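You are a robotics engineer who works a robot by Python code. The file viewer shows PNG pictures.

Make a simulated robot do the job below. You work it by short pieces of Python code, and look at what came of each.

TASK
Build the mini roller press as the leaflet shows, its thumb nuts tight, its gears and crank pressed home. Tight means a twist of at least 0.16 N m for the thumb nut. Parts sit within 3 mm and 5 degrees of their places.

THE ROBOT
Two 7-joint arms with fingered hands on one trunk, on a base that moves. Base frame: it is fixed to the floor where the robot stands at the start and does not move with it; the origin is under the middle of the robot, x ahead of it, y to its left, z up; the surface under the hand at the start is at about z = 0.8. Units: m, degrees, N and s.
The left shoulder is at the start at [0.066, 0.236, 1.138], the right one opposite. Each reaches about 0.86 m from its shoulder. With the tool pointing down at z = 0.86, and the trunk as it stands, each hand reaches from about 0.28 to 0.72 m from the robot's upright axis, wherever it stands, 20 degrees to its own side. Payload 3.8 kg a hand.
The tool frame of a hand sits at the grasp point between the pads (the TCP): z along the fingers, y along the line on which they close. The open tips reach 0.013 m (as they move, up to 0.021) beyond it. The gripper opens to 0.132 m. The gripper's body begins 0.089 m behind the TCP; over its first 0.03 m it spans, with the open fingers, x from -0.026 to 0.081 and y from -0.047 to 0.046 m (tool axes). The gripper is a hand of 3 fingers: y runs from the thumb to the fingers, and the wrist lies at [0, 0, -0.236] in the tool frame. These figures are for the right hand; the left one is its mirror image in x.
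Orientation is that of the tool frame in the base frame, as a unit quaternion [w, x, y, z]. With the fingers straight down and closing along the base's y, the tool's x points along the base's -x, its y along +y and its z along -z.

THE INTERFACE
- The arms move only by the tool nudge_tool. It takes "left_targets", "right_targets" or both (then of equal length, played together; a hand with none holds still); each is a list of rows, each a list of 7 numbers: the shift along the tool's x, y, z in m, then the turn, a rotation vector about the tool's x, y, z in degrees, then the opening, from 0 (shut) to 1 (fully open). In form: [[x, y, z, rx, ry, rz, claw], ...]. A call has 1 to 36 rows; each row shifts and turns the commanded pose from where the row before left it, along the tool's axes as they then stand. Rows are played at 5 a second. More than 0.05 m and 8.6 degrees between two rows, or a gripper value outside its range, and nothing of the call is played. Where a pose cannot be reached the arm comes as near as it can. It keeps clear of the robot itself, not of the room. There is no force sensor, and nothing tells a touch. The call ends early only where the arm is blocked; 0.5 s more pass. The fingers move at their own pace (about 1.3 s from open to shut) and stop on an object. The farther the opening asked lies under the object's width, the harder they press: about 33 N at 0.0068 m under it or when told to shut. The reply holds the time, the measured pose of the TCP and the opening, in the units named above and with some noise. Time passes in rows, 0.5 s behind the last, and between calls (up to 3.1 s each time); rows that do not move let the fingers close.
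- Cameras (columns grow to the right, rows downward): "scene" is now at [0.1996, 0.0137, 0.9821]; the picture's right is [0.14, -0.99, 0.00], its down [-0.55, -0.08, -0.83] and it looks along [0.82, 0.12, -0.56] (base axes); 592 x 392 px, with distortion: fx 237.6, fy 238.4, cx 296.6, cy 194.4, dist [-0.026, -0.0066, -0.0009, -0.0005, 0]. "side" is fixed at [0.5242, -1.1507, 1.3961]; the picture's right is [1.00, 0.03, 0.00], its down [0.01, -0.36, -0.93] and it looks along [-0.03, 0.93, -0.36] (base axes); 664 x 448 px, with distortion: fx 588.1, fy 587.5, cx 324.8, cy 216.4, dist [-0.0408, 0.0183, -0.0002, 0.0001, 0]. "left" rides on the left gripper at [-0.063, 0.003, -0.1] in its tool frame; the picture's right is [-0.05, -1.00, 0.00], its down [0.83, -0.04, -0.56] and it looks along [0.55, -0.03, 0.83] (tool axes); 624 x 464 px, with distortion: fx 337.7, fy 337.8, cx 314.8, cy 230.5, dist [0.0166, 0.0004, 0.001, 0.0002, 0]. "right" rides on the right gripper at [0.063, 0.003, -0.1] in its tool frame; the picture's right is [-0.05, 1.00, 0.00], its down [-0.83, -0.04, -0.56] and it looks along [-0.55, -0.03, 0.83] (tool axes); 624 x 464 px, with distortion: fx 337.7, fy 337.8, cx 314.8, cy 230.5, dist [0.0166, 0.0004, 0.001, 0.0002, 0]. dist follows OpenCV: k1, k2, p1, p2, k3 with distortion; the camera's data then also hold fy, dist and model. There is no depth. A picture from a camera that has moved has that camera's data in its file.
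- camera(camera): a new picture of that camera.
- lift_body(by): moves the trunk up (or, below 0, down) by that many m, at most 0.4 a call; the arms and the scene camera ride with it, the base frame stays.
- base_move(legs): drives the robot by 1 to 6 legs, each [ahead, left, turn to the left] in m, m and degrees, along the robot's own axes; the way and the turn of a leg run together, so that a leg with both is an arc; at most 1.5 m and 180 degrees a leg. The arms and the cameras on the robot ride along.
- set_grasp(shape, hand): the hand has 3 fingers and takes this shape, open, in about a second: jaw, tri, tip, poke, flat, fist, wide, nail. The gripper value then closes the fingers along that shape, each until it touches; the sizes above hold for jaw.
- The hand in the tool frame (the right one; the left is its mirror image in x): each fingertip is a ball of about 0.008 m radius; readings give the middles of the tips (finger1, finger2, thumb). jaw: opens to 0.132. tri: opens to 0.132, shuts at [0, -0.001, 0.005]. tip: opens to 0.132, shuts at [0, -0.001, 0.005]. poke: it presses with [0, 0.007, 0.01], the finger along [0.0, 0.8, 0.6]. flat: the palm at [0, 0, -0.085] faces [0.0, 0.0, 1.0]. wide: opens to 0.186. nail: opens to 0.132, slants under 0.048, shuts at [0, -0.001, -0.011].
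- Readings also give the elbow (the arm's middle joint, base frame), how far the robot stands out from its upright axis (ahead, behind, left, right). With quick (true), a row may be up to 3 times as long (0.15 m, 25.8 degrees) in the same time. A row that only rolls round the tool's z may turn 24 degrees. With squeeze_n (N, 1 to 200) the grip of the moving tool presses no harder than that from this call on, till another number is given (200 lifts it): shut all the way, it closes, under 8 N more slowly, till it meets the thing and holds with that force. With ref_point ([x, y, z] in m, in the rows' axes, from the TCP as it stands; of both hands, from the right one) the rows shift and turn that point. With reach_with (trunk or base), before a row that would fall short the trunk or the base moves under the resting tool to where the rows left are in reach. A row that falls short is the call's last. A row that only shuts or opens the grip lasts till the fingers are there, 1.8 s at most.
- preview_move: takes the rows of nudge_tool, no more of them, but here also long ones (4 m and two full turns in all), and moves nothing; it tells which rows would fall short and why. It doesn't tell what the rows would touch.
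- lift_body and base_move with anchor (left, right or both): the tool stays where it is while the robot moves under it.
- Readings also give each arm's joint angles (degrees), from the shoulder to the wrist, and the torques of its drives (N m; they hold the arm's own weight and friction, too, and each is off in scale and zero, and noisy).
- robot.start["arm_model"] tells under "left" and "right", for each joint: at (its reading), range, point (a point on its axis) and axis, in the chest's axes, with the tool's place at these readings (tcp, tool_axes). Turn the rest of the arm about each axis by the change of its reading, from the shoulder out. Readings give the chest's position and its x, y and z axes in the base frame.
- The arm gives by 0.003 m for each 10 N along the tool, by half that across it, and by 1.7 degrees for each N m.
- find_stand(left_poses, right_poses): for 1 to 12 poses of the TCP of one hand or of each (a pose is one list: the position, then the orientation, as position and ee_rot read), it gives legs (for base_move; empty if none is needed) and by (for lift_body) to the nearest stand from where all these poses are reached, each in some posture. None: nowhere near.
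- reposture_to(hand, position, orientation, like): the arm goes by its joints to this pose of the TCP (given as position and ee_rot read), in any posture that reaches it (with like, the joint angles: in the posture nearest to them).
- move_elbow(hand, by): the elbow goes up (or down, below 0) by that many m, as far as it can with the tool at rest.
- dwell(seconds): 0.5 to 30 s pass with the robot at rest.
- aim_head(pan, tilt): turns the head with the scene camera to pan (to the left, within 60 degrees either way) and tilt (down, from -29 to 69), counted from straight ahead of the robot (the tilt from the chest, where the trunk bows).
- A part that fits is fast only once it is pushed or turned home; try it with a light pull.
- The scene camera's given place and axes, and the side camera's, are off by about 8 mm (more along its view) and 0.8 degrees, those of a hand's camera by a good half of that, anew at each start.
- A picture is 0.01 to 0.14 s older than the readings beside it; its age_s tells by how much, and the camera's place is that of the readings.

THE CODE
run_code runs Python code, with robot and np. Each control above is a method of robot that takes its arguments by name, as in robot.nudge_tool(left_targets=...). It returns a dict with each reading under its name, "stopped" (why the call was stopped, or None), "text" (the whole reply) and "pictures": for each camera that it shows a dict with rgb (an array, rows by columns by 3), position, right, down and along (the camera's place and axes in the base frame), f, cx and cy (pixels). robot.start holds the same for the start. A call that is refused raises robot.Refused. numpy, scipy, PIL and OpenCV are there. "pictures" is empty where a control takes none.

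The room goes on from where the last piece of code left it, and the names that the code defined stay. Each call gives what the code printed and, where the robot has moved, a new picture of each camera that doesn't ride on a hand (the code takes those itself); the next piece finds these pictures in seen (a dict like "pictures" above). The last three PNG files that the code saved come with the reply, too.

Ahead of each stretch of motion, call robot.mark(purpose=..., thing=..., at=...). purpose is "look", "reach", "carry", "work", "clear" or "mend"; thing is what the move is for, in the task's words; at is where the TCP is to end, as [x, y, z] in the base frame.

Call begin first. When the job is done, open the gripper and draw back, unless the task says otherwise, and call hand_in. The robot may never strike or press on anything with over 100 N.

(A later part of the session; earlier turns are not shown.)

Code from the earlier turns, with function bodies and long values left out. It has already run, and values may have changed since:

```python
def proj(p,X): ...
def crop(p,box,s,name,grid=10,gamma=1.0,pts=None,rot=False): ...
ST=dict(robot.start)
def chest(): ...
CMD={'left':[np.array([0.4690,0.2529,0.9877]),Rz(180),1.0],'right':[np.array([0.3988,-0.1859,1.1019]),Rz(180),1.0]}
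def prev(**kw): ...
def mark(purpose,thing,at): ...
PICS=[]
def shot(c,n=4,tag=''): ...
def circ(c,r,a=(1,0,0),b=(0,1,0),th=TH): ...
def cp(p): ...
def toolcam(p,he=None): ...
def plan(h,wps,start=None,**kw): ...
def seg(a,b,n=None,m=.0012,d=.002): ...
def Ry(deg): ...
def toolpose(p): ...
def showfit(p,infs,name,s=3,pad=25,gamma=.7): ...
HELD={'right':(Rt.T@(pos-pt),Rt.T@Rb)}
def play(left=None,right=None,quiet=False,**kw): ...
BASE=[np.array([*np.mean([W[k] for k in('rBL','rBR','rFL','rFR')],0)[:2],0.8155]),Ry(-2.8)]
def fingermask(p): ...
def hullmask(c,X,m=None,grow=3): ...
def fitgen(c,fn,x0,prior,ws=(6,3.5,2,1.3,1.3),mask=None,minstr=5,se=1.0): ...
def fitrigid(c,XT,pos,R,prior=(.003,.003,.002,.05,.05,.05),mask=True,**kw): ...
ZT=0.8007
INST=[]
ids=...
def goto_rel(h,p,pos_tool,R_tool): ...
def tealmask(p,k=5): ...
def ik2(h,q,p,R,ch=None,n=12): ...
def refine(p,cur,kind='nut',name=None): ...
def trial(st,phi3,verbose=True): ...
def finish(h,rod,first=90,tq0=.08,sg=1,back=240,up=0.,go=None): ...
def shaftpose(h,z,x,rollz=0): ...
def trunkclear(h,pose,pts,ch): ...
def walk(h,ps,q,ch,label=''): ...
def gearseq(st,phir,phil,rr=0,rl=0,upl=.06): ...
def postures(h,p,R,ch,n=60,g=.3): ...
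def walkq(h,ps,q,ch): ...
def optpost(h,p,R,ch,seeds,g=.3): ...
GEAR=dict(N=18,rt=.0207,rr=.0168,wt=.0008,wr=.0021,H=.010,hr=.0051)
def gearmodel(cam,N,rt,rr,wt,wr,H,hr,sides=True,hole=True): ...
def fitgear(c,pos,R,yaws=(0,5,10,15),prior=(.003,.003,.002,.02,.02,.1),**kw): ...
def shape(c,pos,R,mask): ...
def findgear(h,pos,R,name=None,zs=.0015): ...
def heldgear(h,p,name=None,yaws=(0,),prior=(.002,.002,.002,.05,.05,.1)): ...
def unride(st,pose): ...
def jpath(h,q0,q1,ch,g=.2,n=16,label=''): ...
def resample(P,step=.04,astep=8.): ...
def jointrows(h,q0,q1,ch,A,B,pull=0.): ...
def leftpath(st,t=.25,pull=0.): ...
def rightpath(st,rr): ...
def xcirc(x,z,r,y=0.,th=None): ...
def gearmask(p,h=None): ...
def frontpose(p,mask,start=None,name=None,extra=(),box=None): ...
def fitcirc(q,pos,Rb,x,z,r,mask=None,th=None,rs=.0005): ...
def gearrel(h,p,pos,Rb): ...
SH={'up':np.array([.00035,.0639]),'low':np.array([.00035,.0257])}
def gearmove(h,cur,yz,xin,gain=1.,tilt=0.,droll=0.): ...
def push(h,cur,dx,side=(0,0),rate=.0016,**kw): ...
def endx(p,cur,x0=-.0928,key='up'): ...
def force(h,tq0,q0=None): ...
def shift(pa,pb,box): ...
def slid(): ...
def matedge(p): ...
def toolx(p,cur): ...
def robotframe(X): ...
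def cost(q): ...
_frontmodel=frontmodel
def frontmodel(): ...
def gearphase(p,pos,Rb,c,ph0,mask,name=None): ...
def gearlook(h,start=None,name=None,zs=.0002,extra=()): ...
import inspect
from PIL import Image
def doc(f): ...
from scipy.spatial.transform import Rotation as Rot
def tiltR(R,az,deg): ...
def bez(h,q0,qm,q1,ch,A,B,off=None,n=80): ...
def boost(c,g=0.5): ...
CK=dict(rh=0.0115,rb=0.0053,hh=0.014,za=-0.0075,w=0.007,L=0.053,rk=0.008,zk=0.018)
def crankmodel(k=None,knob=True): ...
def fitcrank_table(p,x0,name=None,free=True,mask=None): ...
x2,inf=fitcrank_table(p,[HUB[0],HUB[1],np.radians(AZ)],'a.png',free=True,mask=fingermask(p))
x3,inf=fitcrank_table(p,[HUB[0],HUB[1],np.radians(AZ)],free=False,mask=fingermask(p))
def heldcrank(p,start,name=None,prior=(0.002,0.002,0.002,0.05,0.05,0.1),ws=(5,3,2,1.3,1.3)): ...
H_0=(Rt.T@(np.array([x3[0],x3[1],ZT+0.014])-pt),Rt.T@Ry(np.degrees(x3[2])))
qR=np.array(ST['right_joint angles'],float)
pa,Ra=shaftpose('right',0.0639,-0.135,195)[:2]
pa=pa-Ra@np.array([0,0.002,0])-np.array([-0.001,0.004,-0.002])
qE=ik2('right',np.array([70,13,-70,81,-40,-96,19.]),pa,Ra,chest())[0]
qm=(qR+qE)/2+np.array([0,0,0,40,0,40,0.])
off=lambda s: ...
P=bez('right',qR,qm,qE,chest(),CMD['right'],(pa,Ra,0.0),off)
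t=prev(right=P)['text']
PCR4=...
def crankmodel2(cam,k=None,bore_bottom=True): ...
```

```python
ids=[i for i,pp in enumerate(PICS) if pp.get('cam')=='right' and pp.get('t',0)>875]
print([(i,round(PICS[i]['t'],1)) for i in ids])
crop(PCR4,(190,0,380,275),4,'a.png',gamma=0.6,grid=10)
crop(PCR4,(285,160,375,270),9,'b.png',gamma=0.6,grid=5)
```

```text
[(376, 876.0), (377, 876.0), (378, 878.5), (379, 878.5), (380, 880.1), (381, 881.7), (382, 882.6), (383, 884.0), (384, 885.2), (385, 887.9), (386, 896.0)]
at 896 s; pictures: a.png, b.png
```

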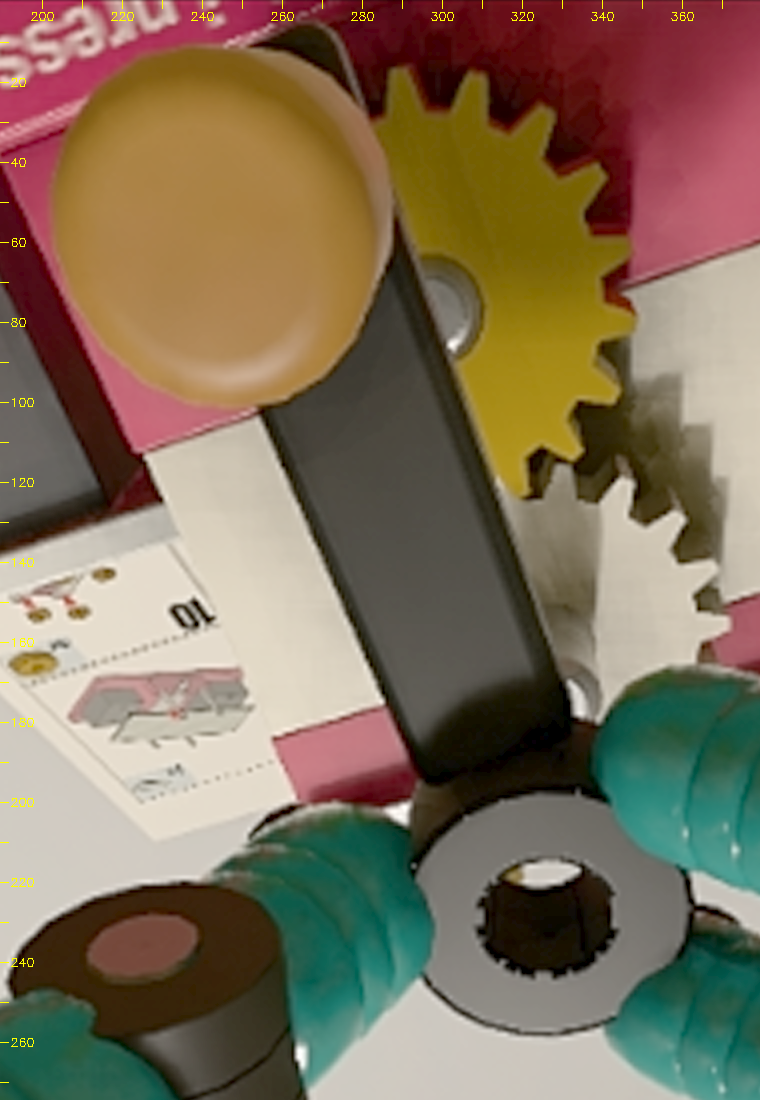

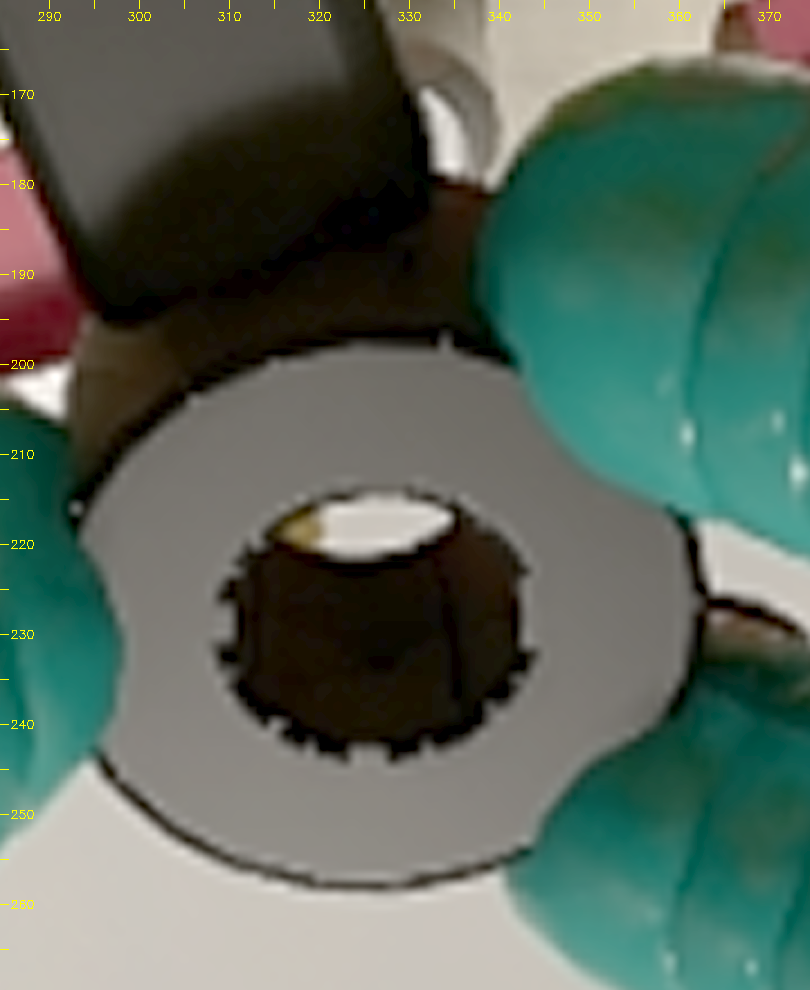

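```python
def crankmodel2(cam,k=None):
    k={**CK,**(k or {})}
    th=np.radians(np.arange(0,360,6))
    parts=[circ((0,0,0),k['rh'],th=th),circ((0,0,0),k['rb'],th=th[::2])]
    for s in (-1,1):
        z=k['za'] if s*cam[1]<0.007 else -k['hh']+0.0005
        parts.append(seg((0.014,s*k['w'],z),(0.041,s*k['w'],z),n=16))
    t2=np.radians(np.arange(0,360,7.5)); n=np.c_[np.cos(t2),np.sin(t2)]
    f=n@(cam[:2]-np.array([0.0544,0]))-0.008
    parts.append(circ((k['L'],0,k['zk']),k['rk'],th=t2[f<0]))
    if (f>0.003).any(): parts.append(circ((k['L'],0,k['za']),k['rk'],th=t2[f>0.003]))
    a=np.arctan2(-cam[1],-cam[0])
    parts.append(circ((0,0,-k['hh']),k['rb'],th=a+np.radians(np.arange(-32,33,8))))
    return np.vstack([a[0] for a in parts]),np.vstack([a[1] for a in parts])
keys=['rh','rb','w','L','rk','zk','za']
for i in (381,382):
    pp=PICS[i]; q=boost(cp(pp))
    cam=Ry(114.7).T@(q['position']-np.array([0.8655,0.257,ZT+0.014]))
    def fn(x):
        X,T=crankmodel2(cam,dict(zip(keys,x[3:]))); R=Ry(np.degrees(x[2]))
        return X@R.T+np.array([x[0],x[1],ZT+CK['hh']]),T@R.T
    x,inf=fitgen(q,fn,np.r_[(x2 if i==381 else x3)[:3],[CK[k] for k in keys]],np.r_[0.004,0.004,0.05,[0.001]*5,0.003,0.002],ws=(4,2.5,1.5,1.3),mask=tealmask(pp),minstr=3)
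    print(np.round(cam,3),'hub',np.round(x[:2],4),'az %.2f'%np.degrees(x[2]),dict(zip(keys,np.round(x[3:]*1000,2).tolist())),'inl %.2f n %d'%(inf['inl'],inf['n']),np.round(inf['sd'][3:]*1000,2))
showfit(pp,[inf],'a.png',s=4,pad=20,gamma=0.5)
```

```text
[ 0.061 -0.011  0.099] hub [0.8656 0.2563] az 114.79 {'rh': 11.6, 'rb': 5.33, 'w': 7.14, 'L': 54.43, 'rk': 7.97, 'zk': 17.68, 'za': -7.86} inl 0.79 n 175 [0.06 0.08 0.14 0.16 0.17 1.62 1.39]
[ 0.06  -0.012  0.092] hub [0.8654 0.2575] az 114.83 {'rh': 11.66, 'rb': 5.2, 'w': 7.07, 'L': 54.32, 'rk': 7.88, 'zk': 18.1, 'za': -7.68} inl 0.78 n 174 [0.07 0.08 0.14 0.12 0.17 1.49 1.34]
at 896 s; pictures: a.png
```

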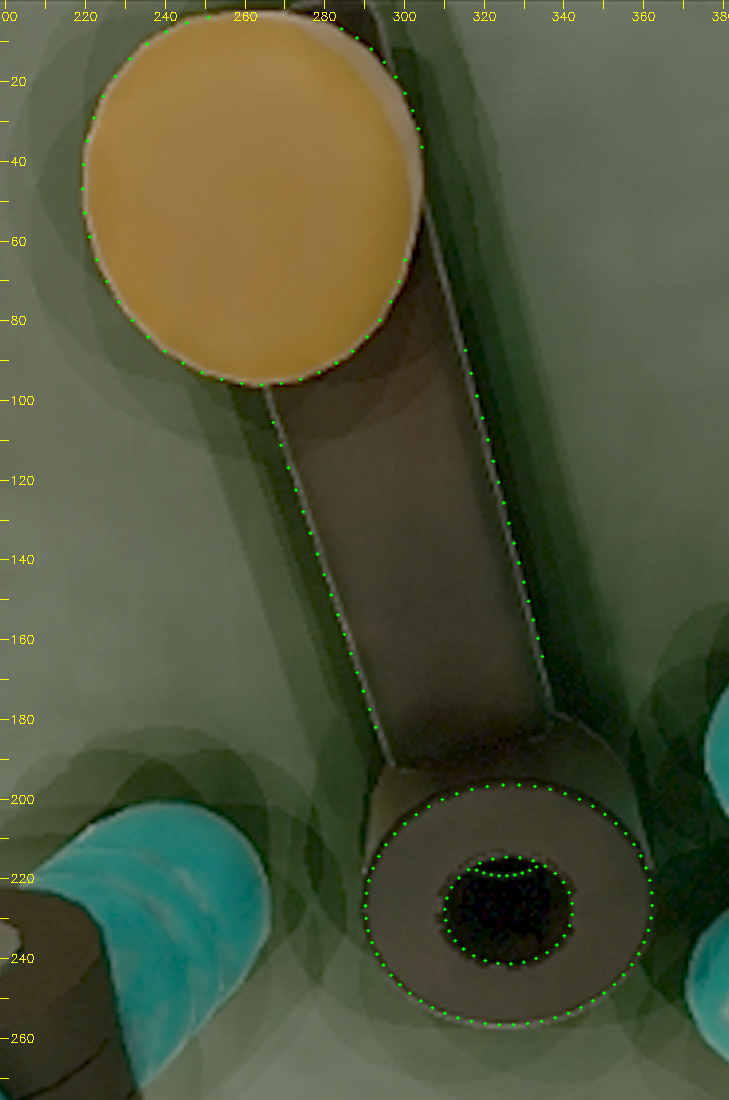

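```python
CK.update(rh=0.01163,rb=0.00527,w=0.0071,L=0.05437,rk=0.00792,zk=0.018,za=-0.0078)
def heldcrank(p,start=None,name=None,prior=(0.002,0.002,0.002,0.05,0.05,0.1),ws=(6,3.5,2,1.3,1.3),g=0.6):
    start=start or HELD['right']
    c=boost(toolcam(p),g); pos,R=start
    for it in range(2):
        cam=R.T@(c['position']-pos)
        pos,R,inf=fitrigid(c,crankmodel2(cam),pos,R,prior=prior,mask=tealmask(p),ws=ws if it==0 else ws[2:],minstr=3)
    HELD['right']=(pos,R)
    print('crank in tool',np.round(pos*1000,2),'axis',np.round(np.degrees(-R[:,2][:2]),2),'arm deg %.2f'%np.degrees(np.arctan2(R[1,0],R[0,0])),'inl %.2f n %d'%(inf['inl'],inf['n']),'sd',np.round(inf['sd']*[1e3,1e3,1e3,57,57,57],2))
    if name: showfit(p,[inf],name,s=4,pad=20,gamma=0.6)
    return pos,R,inf
HELD['right']=H_0
for i in (382,383,384,385,386):
    _=heldcrank(PICS[i],name='a.png' if i==386 else None)
def crankmask(p):
    hp,hR=HELD['right']; th=np.radians(np.arange(0,360,20)); c=toolcam(p)
    cyl=lambda x,r,z0,z1: np.vstack([np.c_[x+r*np.cos(th),r*np.sin(th),0*th+z] for z in (z0,z1)])
    m=fingermask(p)
    for X in (cyl(0,0.012,0,-0.014),cyl(CK['L'],0.008,CK['zk'],CK['za']),np.array([[x,y,z] for x in (0,0.063) for y in (-0.0072,0.0072) for z in (CK['za'],-0.014)])):
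        m=hullmask(c,X@hR.T+hp,m)
    return m
p=PCR4
m=crankmask(p)
q,pos,Rb,inf=frontpose(p,m,name='b.png')
```

```text
crank in tool [0.05 2.06 1.38] axis [-0.59  0.13] arm deg -12.30 inl 0.85 n 174 sd [0.09 0.06 0.16 0.25 0.18 0.1 ]
crank in tool [-0.11  2.18  0.48] axis [-1.26 -1.46] arm deg -15.02 inl 0.85 n 141 sd [0.1  0.09 0.16 0.27 0.19 0.14]
crank in tool [0.04 1.94 0.55] axis [-1.65 -2.25] arm deg -15.35 inl 0.76 n 142 sd [0.09 0.09 0.16 0.28 0.18 0.13]
crank in tool [0.01 1.99 0.76] axis [-2.09 -2.43] arm deg -15.61 inl 0.70 n 138 sd [0.1  0.09 0.18 0.28 0.22 0.14]
crank in tool [-0.29  2.21  1.2 ] axis [-2.2 -2.4] arm deg -17.15 inl 0.71 n 143 sd [0.09 0.09 0.16 0.29 0.2  0.13]
press [0.4498 0.1796 0.8158] [-2.47  0.13 -0.22] inl 0.58 n 89 sd [0.36 0.17 0.52 1.96 8.46 3.06]
at 896 s; pictures: a.png, b.png
```

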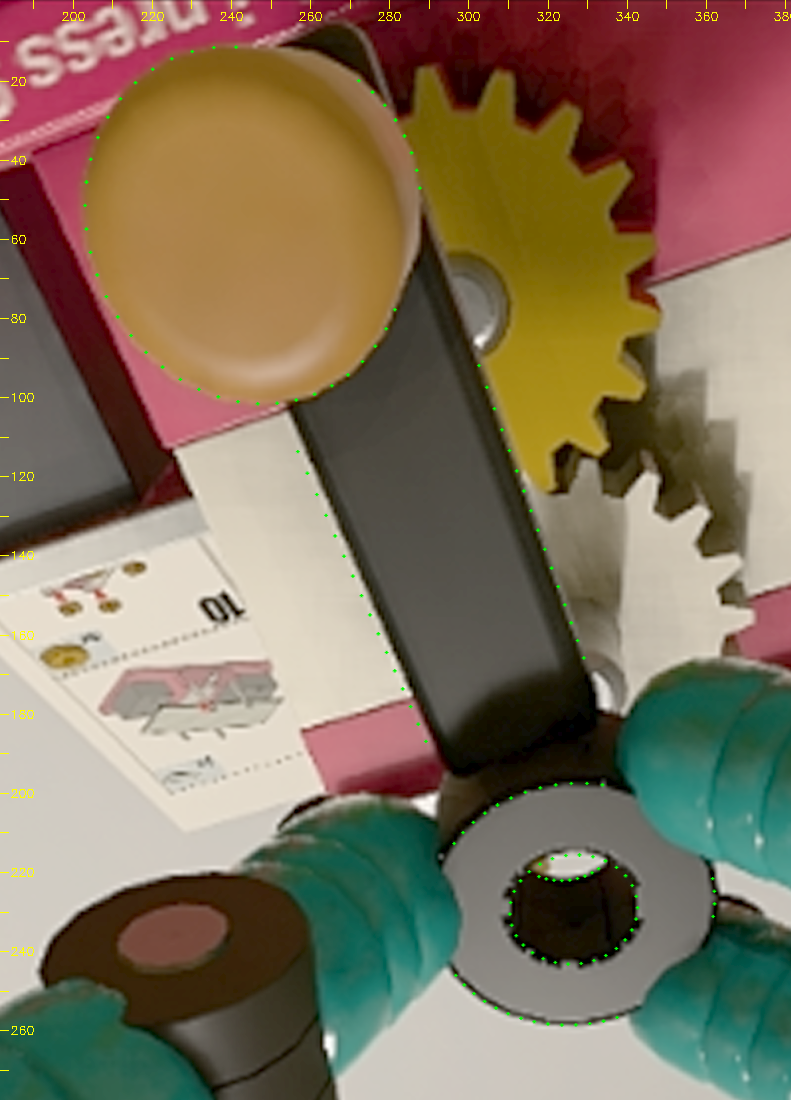

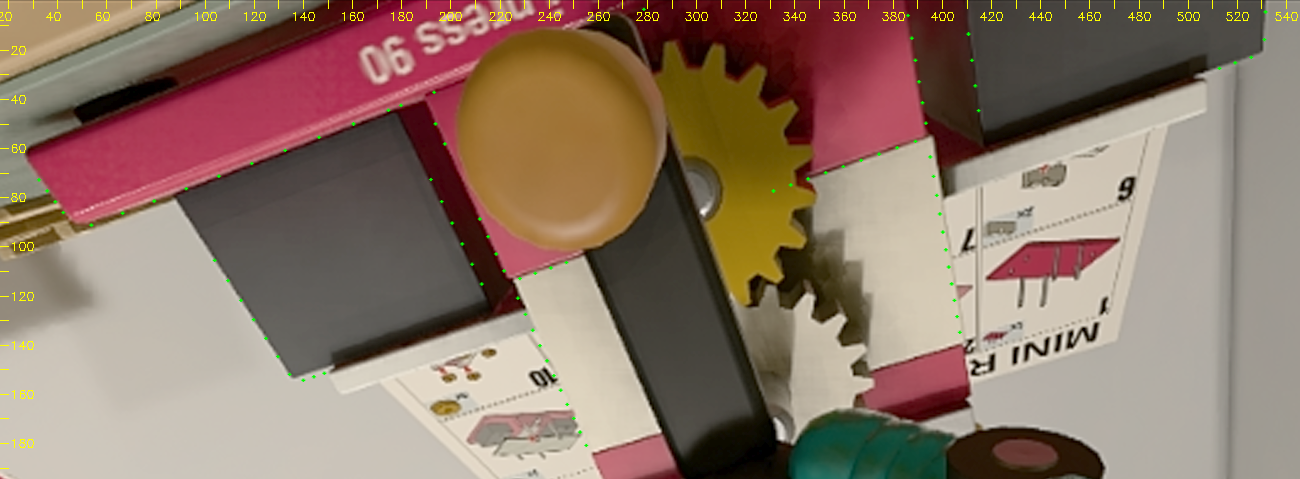

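```python
print(GEAR if not hasattr(GEAR,'shape') else GEAR.shape)
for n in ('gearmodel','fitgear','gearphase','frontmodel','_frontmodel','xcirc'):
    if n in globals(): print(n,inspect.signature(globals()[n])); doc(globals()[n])
print(INST.keys() if hasattr(INST,'keys') else len(INST))
# free arm width
c=boost(toolcam(p),0.8); hp,hR=HELD['right']; cam=hR.T@(c['position']-hp)
def fn(x):
    X,T=crankmodel2(cam,dict(w=x[6],rb=x[7],rk=x[8])); R=Rot.from_rotvec(x[3:6]).as_matrix()@hR
    return X@R.T+hp+x[:3],T@R.T
x,inf=fitgen(c,fn,np.r_[np.zeros(6),CK['w'],CK['rb'],CK['rk']],np.r_[0.002,0.002,0.002,0.05,0.05,0.1,0.001,0.0005,0.00003],ws=(4,2.5,1.5,1.3),mask=tealmask(p),minstr=3)
R=Rot.from_rotvec(x[3:6]).as_matrix()@hR
print(np.round((hp+x[:3])*1000,2),np.round(np.degrees(-R[:,2][:2]),2),np.degrees(np.arctan2(R[1,0],R[0,0])),x[6:]*1000,inf['inl'])
showfit(p,[inf],'a.png',s=4,pad=20,gamma=0.6)
```

```text
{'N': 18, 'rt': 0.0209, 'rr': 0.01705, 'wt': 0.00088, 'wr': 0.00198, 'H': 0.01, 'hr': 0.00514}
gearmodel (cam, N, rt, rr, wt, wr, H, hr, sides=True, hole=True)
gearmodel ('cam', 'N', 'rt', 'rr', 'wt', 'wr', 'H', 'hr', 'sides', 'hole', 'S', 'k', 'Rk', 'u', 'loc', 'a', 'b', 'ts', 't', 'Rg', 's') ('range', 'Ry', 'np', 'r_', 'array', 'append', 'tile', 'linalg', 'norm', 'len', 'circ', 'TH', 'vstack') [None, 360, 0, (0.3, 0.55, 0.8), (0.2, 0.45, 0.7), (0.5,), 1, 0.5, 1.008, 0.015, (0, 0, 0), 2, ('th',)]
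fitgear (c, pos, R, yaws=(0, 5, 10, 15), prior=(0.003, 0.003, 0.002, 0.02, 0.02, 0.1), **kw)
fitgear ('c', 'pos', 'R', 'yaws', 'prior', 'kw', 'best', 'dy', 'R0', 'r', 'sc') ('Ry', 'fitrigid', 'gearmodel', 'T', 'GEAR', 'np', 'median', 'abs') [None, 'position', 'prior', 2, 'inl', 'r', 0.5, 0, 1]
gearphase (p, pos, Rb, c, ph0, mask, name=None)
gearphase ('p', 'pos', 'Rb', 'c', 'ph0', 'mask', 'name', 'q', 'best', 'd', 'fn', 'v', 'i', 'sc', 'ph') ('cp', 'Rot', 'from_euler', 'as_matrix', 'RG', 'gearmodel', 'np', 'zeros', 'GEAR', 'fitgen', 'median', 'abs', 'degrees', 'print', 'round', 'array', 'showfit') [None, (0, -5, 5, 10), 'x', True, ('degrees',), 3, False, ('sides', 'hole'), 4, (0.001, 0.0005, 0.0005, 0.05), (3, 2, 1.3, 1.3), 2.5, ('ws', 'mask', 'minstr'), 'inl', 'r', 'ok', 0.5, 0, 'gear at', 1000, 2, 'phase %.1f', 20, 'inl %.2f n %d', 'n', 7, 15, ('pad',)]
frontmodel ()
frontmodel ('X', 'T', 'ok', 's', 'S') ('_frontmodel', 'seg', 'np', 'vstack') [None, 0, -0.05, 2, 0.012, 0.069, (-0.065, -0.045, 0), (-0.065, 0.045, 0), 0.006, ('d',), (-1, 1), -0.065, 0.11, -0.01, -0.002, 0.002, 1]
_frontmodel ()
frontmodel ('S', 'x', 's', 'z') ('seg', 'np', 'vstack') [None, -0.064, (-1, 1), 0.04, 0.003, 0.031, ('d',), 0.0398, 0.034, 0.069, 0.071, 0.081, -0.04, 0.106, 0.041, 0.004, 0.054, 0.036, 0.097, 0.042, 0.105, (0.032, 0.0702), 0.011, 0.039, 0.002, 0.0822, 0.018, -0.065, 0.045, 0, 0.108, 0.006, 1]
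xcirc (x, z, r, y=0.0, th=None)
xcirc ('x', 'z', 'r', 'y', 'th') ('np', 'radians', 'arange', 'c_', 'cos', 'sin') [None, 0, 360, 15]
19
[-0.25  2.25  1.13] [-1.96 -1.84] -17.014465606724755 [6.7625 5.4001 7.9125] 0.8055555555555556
at 896 s; pictures: a.png
```

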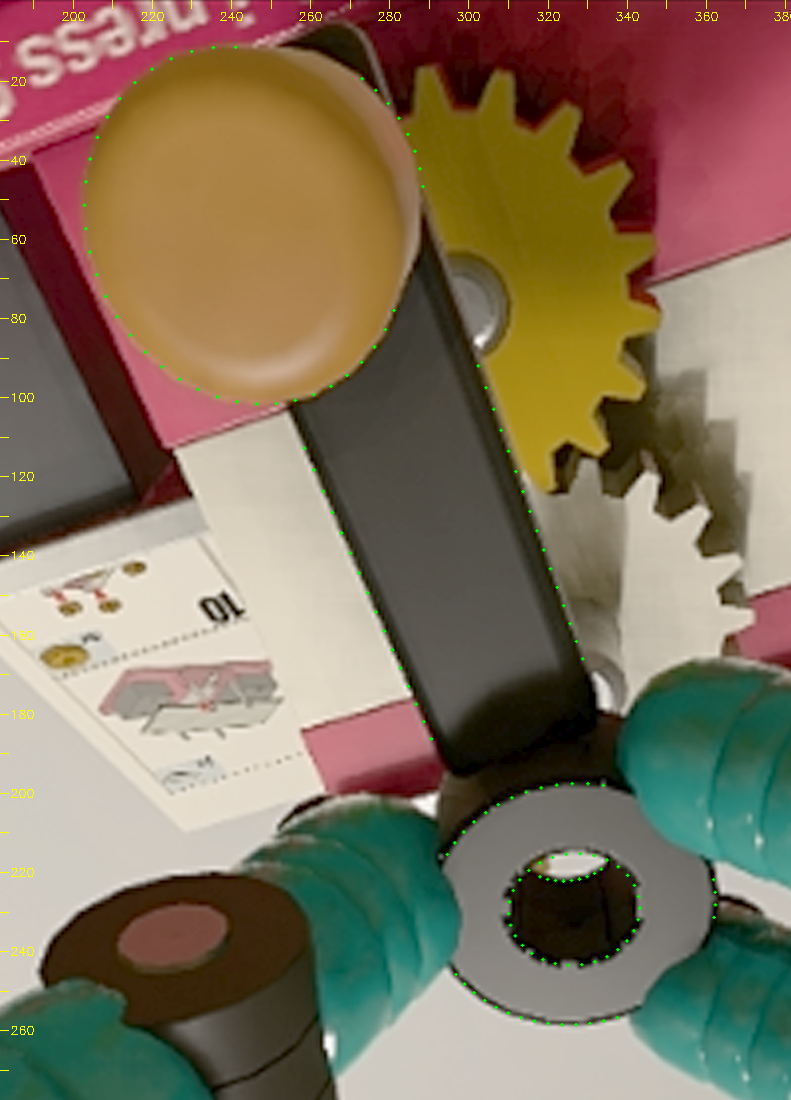

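```python
CK.update(w=0.00676,rb=0.0054)
_=heldcrank(p,g=0.8)
def frontmodel():
    X,T=_frontmodel()
    ok=~((np.abs(X[:,1])<0.026)&(X[:,2]<0.088))&~(X[:,2]<0.002)
    S=[(X[ok],T[ok])]
    for s in (-1,1): S.append(seg((-0.065,s*0.11,-0.01),(-0.065,s*0.11,-0.002),d=0.002))
    return np.vstack([a[0] for a in S]),np.vstack([a[1] for a in S])
m=crankmask(p)
q,pos,Rb,inf=frontpose(p,m,name='b.png')
gw=gearphase(p,pos,Rb,np.array([-0.0767,0.00035,0.0639]),0,m,name=None)
gb=gearphase(p,pos,Rb,np.array([-0.0767,0.0003,0.0258]),0,m,name=None)
print(gw if not isinstance(gw,tuple) else gw[:2])
C=np.vstack([xcirc(-0.0928,SH['up'][1],0.00354,SH['up'][0])[0],xcirc(-0.0913,SH['up'][1],0.005,SH['up'][0])[0],xcirc(-0.0767,SH['up'][1],0.005,SH['up'][0])[0],xcirc(-0.0775,SH['low'][1],0.00354,SH['low'][0])[0]])
crop(p,(305,140,355,195),16,'a.png',gamma=0.9,grid=5,pts=proj(q,C@Rb.T+pos))
crop(p,(280,50,330,105),16,'c.png',gamma=0.9,grid=5,pts=proj(q,C@Rb.T+pos))
```

```text
crank in tool [-0.26  2.24  1.13] axis [-1.94 -1.82] arm deg -17.00 inl 0.82 n 146 sd [0.09 0.1  0.15 0.27 0.19 0.14]
press [0.4499 0.1796 0.8157] [-2.46  0.12 -0.22] inl 0.58 n 85 sd [0.36 0.18 0.47 2.72 7.8  3.03]
gear at [-76.59   0.47  63.93] phase 10.1 inl 1.00 n 37
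gear at [-76.92  -0.61  25.72] phase 1.0 inl 0.93 n 68
10.087728560994453
at 896 s; pictures: b.png, a.png, c.png
```

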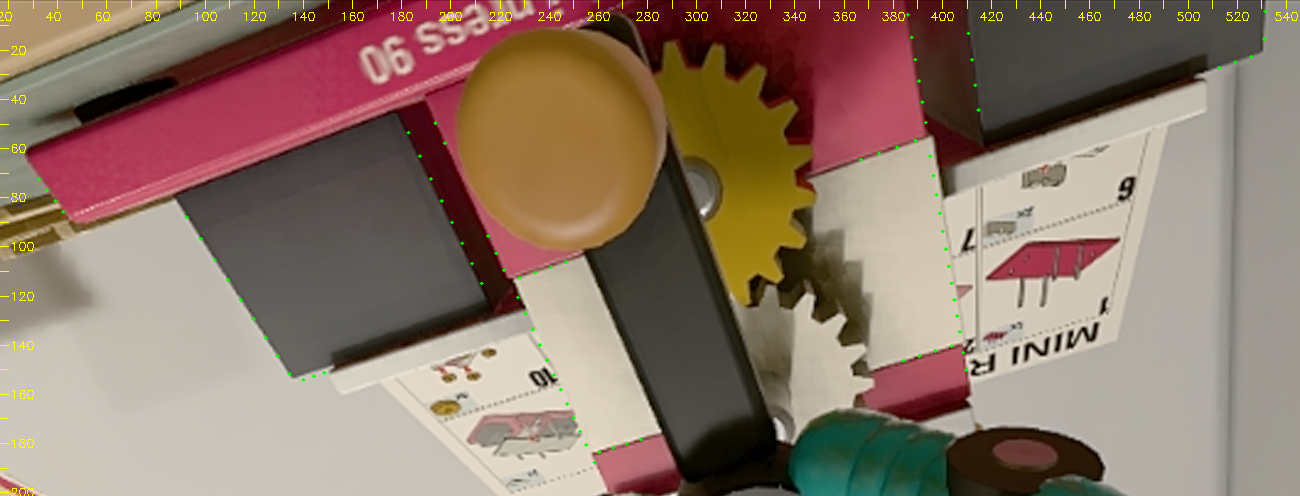

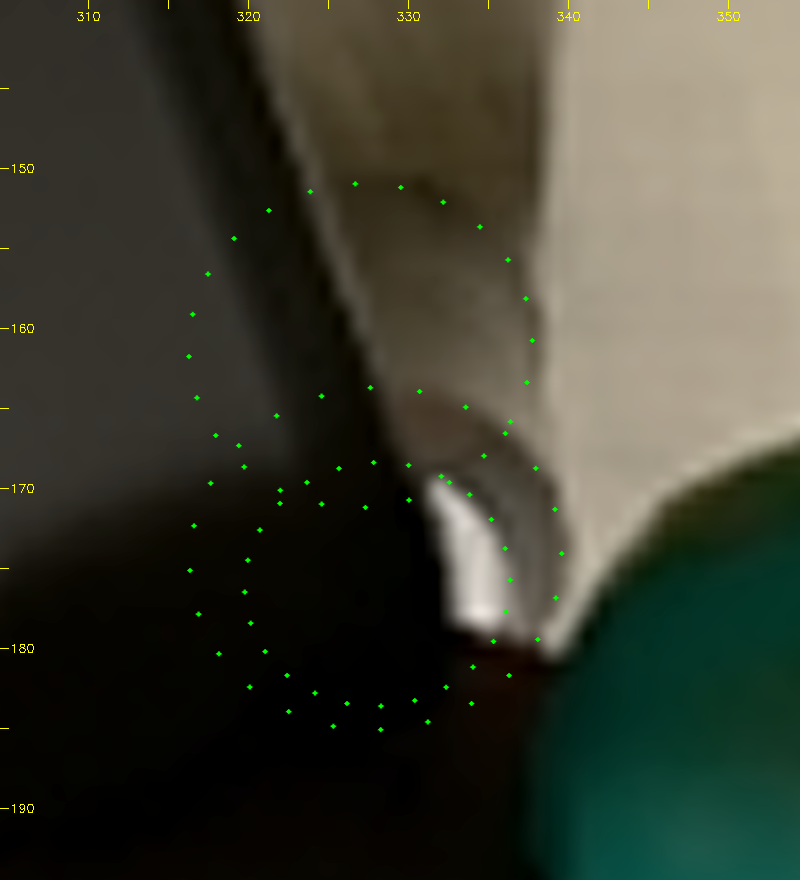

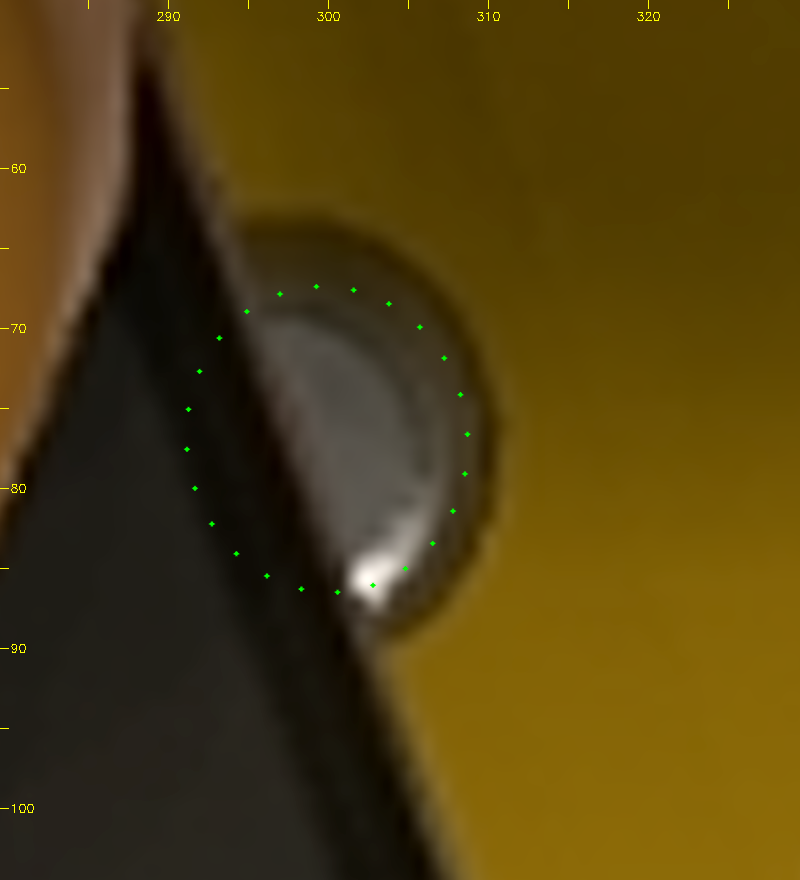

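```python
RDES=np.array([[0,0,-1.],[0,-1,0],[-1,0,0]]).T
RDES=np.c_[[0,0,-1.],[0,-1.,0],[-1.,0,0]]
def crankrel(p,pos,Rb):
    pt,Rt=toolpose(p); hp,hR=HELD['right']
    a=Rb.T@(pt+Rt@hp-pos); Ra=Rb.T@Rt@hR; ax=-Ra[:,2]; b=a+ax*CK['hh']
    print('outer face',np.round(a*1000,2),'inner',np.round(b*1000,2),'axis dy,dz deg',np.round(np.degrees(ax[1:]),2),'arm off plumb %.2f'%np.degrees(np.arctan2(Ra[1,0],-Ra[2,0])))
    return a,Ra
def crankcmd(p,pos,Rb,yz,xin,gain=1.0):
    pt,Rt=toolpose(p); hp,hR=HELD['right']
    Ra=Rb.T@Rt@hR
    Rd=Rot.from_rotvec(gain*Rot.from_matrix(RDES@Ra.T).as_rotvec()).as_matrix()@Ra
    b=np.array([xin,yz[0],yz[1]]); a=b+Rd[:,2]*CK['hh']
    Rtool=Rb@Rd@hR.T; ptool=pos+Rb@a-Rtool@hp
    return goto_rel('right',p,ptool,Rtool)
def cranklook(name=None,start=None):
    p=shot('right',10); heldcrank(p,g=0.8,ws=(4,2.5,1.8,1.3,1.3))
    m=crankmask(p)
    q,pos,Rb,inf=frontpose(p,m,name=name)
    gearphase(p,pos,Rb,np.array([-0.0767,0.00035,0.0639]),10,m)
    a,Ra=crankrel(p,pos,Rb)
    return p,q,pos,Rb,a,Ra
crankrel(p,pos,Rb)
YZ=np.array([0.0004,0.0639])
c=crankcmd(p,pos,Rb,YZ,-0.0975)
print(c[0]-CMD['right'][0], np.degrees(Rot.from_matrix(c[1]@CMD['right'][1].T).as_rotvec()))
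P=plan('right',[(c[0]-Rb[:,0]*0.008,c[1],None),(c[0],c[1],None)],step=0.008)
qR=np.array(ST['right_joint angles'],float)
walk('right',P,qR,chest())
play(right=P)
p,q,pos,Rb,a,Ra=cranklook('b.png')
Image.fromarray((255*(np.clip(p['rgb'],0,255)/255)**0.7).astype(np.uint8)).resize((1248,928),Image.LANCZOS).save('a.png')
TQ_free=np.array(ST['right_joint torques'],float)
```

```text
outer face [-133.99   -1.23   63.11] inner [-120.01   -1.82   63.5 ] axis dy,dz deg [-2.41  1.61] arm off plumb -1.94
[0.0226 0.0006 0.0007] [1.9737 1.5006 2.429 ]
 trunk 167 margin [ 75.  40.  46.  62. 159.  11. 126.] right n 5 ikerr 0.0001 q end [  95.   19. -100.   81.   -5.  -99.   46.] elbow [ 0.124 -0.079  1.037] {'hand-rods': (41, 4), 'hand-press': (5, 4)}
right t 897.3 pos [0.3363 0.1834 0.8789] err mm [-1.9  4.  -3.4] rot err [-0.09 -0.23  0.15] w 0.014 q [95.0, 18.4, -101.1, 80.2, -4.9, -99.2, 47.2] elb [0.1201, -0.0747, 1.0362] tq [14.0, 5.2, 3.85, 0.71, -1.01, -0.41, 0.08]
crank in tool [-0.02  2.42  0.88] axis [-1.75 -2.24] arm deg -17.35 inl 0.84 n 146 sd [0.09 0.09 0.16 0.26 0.17 0.13]
press [0.45   0.178  0.8154] [-2.42  0.15 -0.25] inl 0.60 n 72 sd [0.35 0.17 0.51 2.61 8.03 2.9 ]
gear at [-76.58   0.36  63.91] phase 9.8 inl 0.96 n 26
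outer face [-111.79    0.73   63.77] inner [-97.79   0.66  63.73] axis dy,dz deg [-0.31 -0.18] arm off plumb -0.18
at 897 s; pictures: scene, side, b.png, a.png
```

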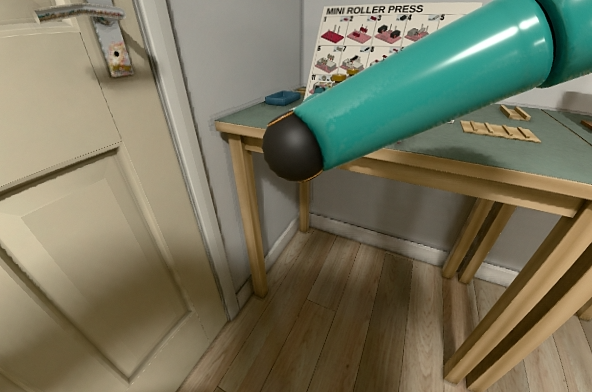

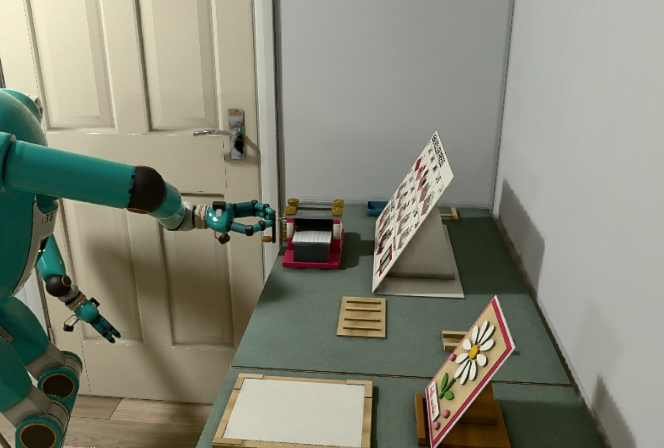

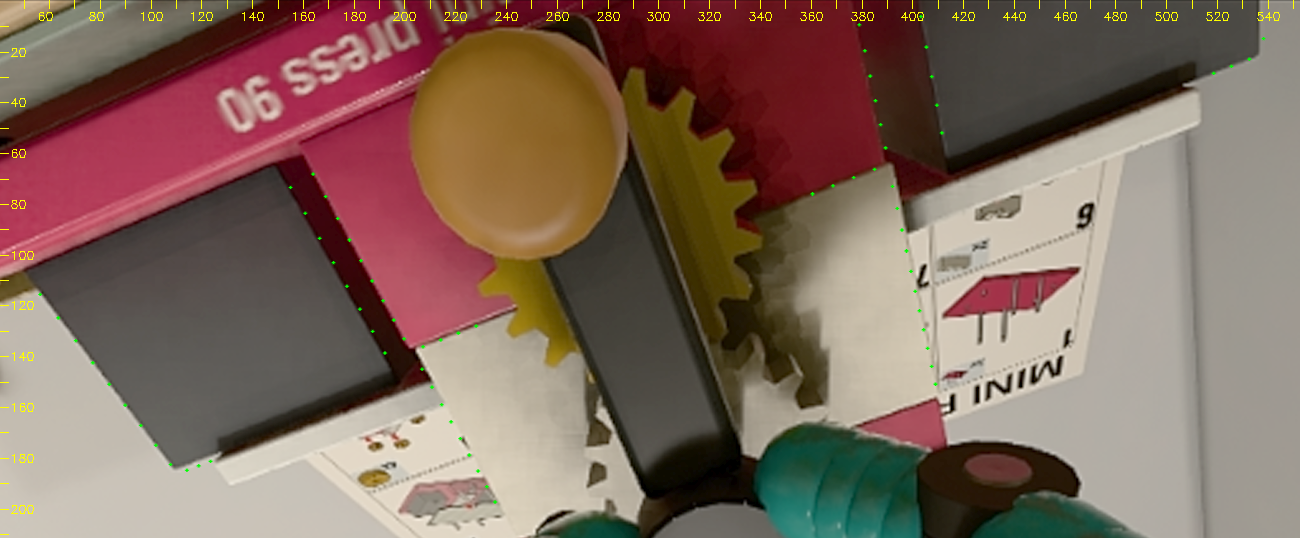

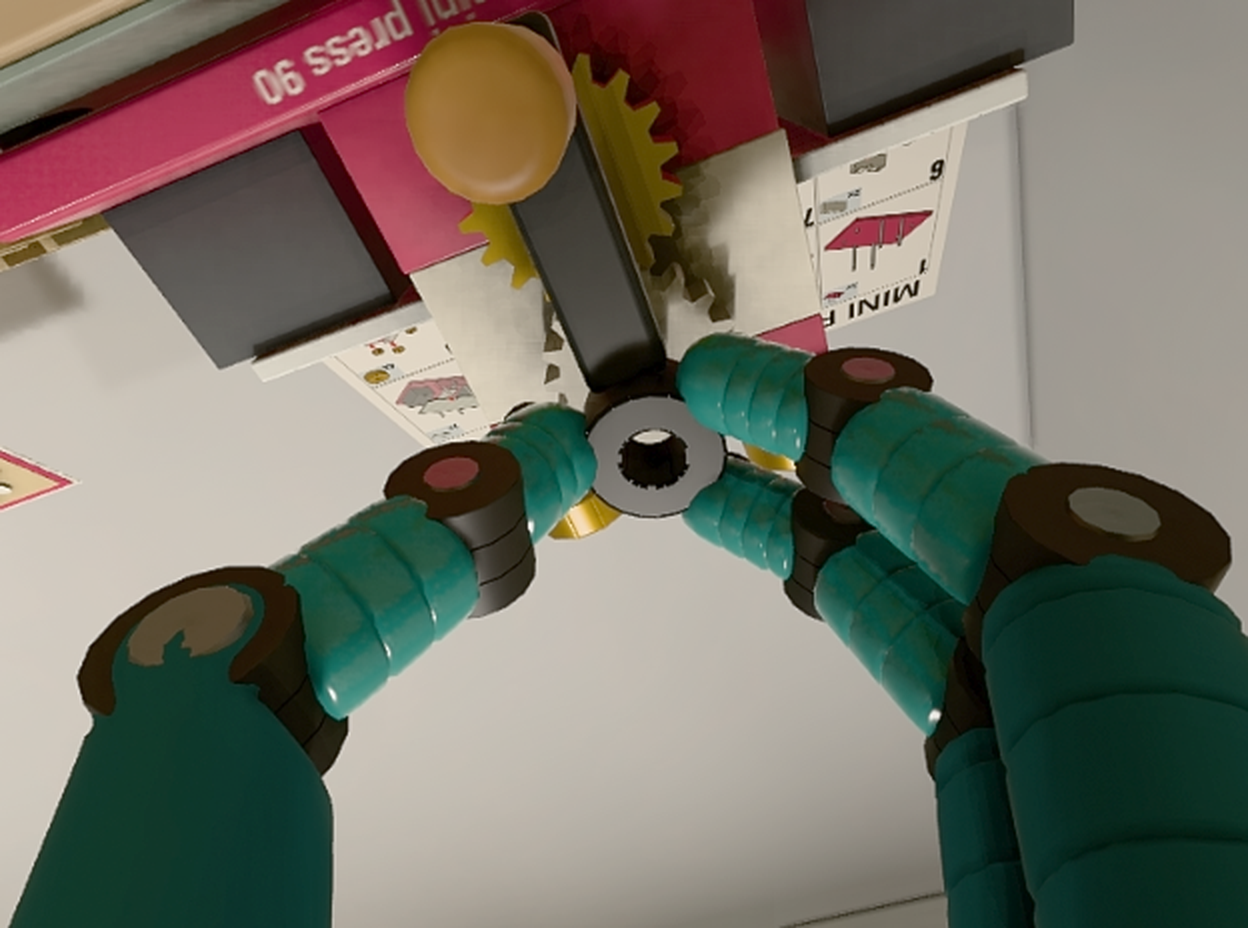

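```python
mark('work','crank',[0.3585,0.1825,0.8795])
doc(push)
cur=(a,Ra,pos,Rb)
p0,R0_,g=CMD['right']
def pushc(dx,side=(0,0),rate=0.0016,**kw):
    p0,R0_,g=CMD['right']; n=max(1,int(np.ceil(abs(dx)/rate)))
    P=[(p0+BASE[1]@np.array([dx*k/n,side[0]*min(1,2*k/n),side[1]*min(1,2*k/n)]),R0_,g) for k in range(1,n+1)]
    return play(right=P,**kw)
pushc(0.009,(-0.0002,0.00015))
force('right',TQ_free)
p,q,pos,Rb,a,Ra=cranklook()
crop(p,(270,160,385,280),8,'a.png',gamma=0.6,grid=10)
```

```text
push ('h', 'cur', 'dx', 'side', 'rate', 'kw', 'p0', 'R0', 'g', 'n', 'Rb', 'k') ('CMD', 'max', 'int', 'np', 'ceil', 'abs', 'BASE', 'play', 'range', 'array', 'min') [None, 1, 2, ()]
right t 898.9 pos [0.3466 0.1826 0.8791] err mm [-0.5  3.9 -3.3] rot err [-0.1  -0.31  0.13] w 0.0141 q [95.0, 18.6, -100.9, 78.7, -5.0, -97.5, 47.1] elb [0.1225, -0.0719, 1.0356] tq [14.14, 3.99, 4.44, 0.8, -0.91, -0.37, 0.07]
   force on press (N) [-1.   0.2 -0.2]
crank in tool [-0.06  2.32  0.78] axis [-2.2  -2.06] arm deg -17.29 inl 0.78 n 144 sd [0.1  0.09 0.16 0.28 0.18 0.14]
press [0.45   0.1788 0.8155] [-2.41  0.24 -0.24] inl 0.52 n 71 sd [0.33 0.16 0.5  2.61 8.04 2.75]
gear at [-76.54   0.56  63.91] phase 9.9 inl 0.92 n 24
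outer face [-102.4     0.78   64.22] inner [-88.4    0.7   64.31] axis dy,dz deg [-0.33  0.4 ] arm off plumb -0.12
at 900 s; pictures: scene, side, a.png
```

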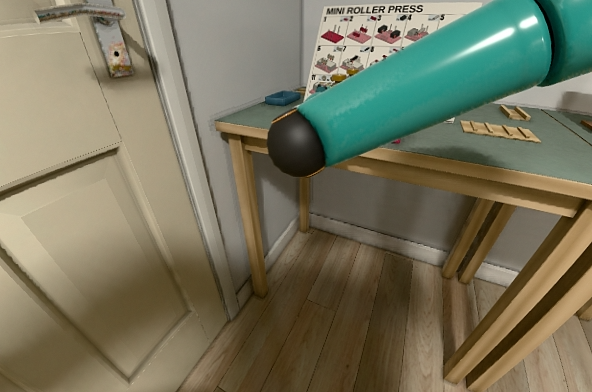

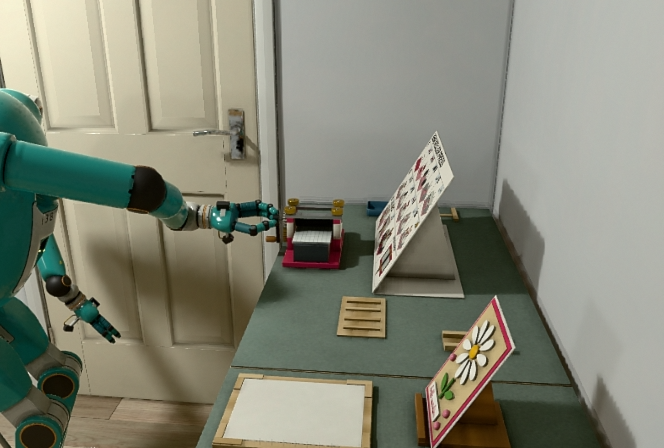

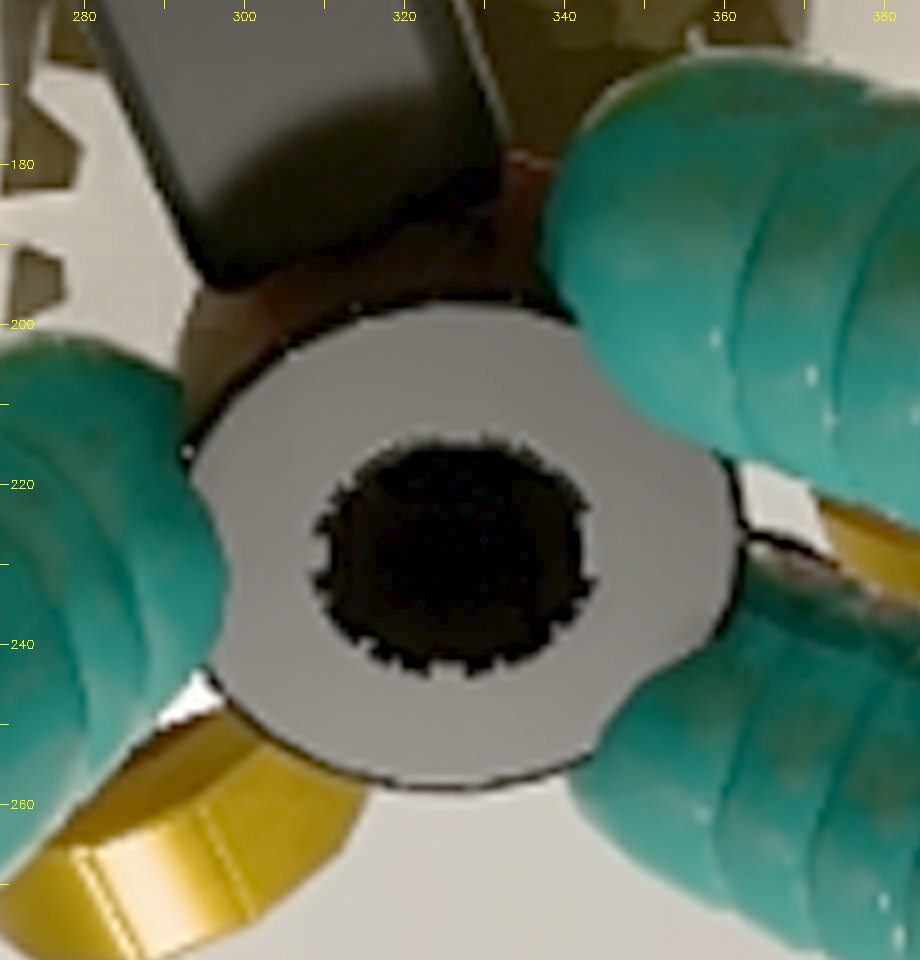

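```python
pushc(0.0105,(-0.0001,-0.0002))
force('right',TQ_free)
p,q,pos,Rb,a,Ra=cranklook()
crop(p,(270,160,385,280),8,'a.png',gamma=0.6,grid=10)
Image.fromarray((255*(np.clip(p['rgb'],0,255)/255)**0.7).astype(np.uint8)).resize((1248,928),Image.LANCZOS).save('b.png')
```

```text
right t 904.4 pos [0.3565 0.1807 0.8792] err mm [-1.1  2.5 -3. ] rot err [-0.09 -0.23  0.15] w 0.0138 q [95.0, 18.8, -100.6, 77.0, -5.1, -95.6, 47.1] elb [0.1215, -0.0754, 1.0363] tq [14.65, 4.37, 4.36, 0.12, -0.92, -0.3, 0.06]
   force on press (N) [ 1.1  0.7 -0.3]
crank in tool [0.02 2.15 0.64] axis [-1.7 -2.5] arm deg -17.27 inl 0.72 n 142 sd [0.1  0.1  0.17 0.28 0.19 0.14]
press [0.4491 0.1786 0.8167] [-2.44  0.13 -0.25] inl 0.56 n 68 sd [0.29 0.14 0.49 2.49 7.74 2.18]
gear at [-76.58   0.63  63.95] phase 10.8 inl 0.83 n 12
outer face [-92.94   0.82  64.1 ] inner [-78.94   0.69  64.04] axis dy,dz deg [-0.52 -0.25] arm off plumb -0.19
at 905 s; pictures: scene, side, a.png, b.png
```

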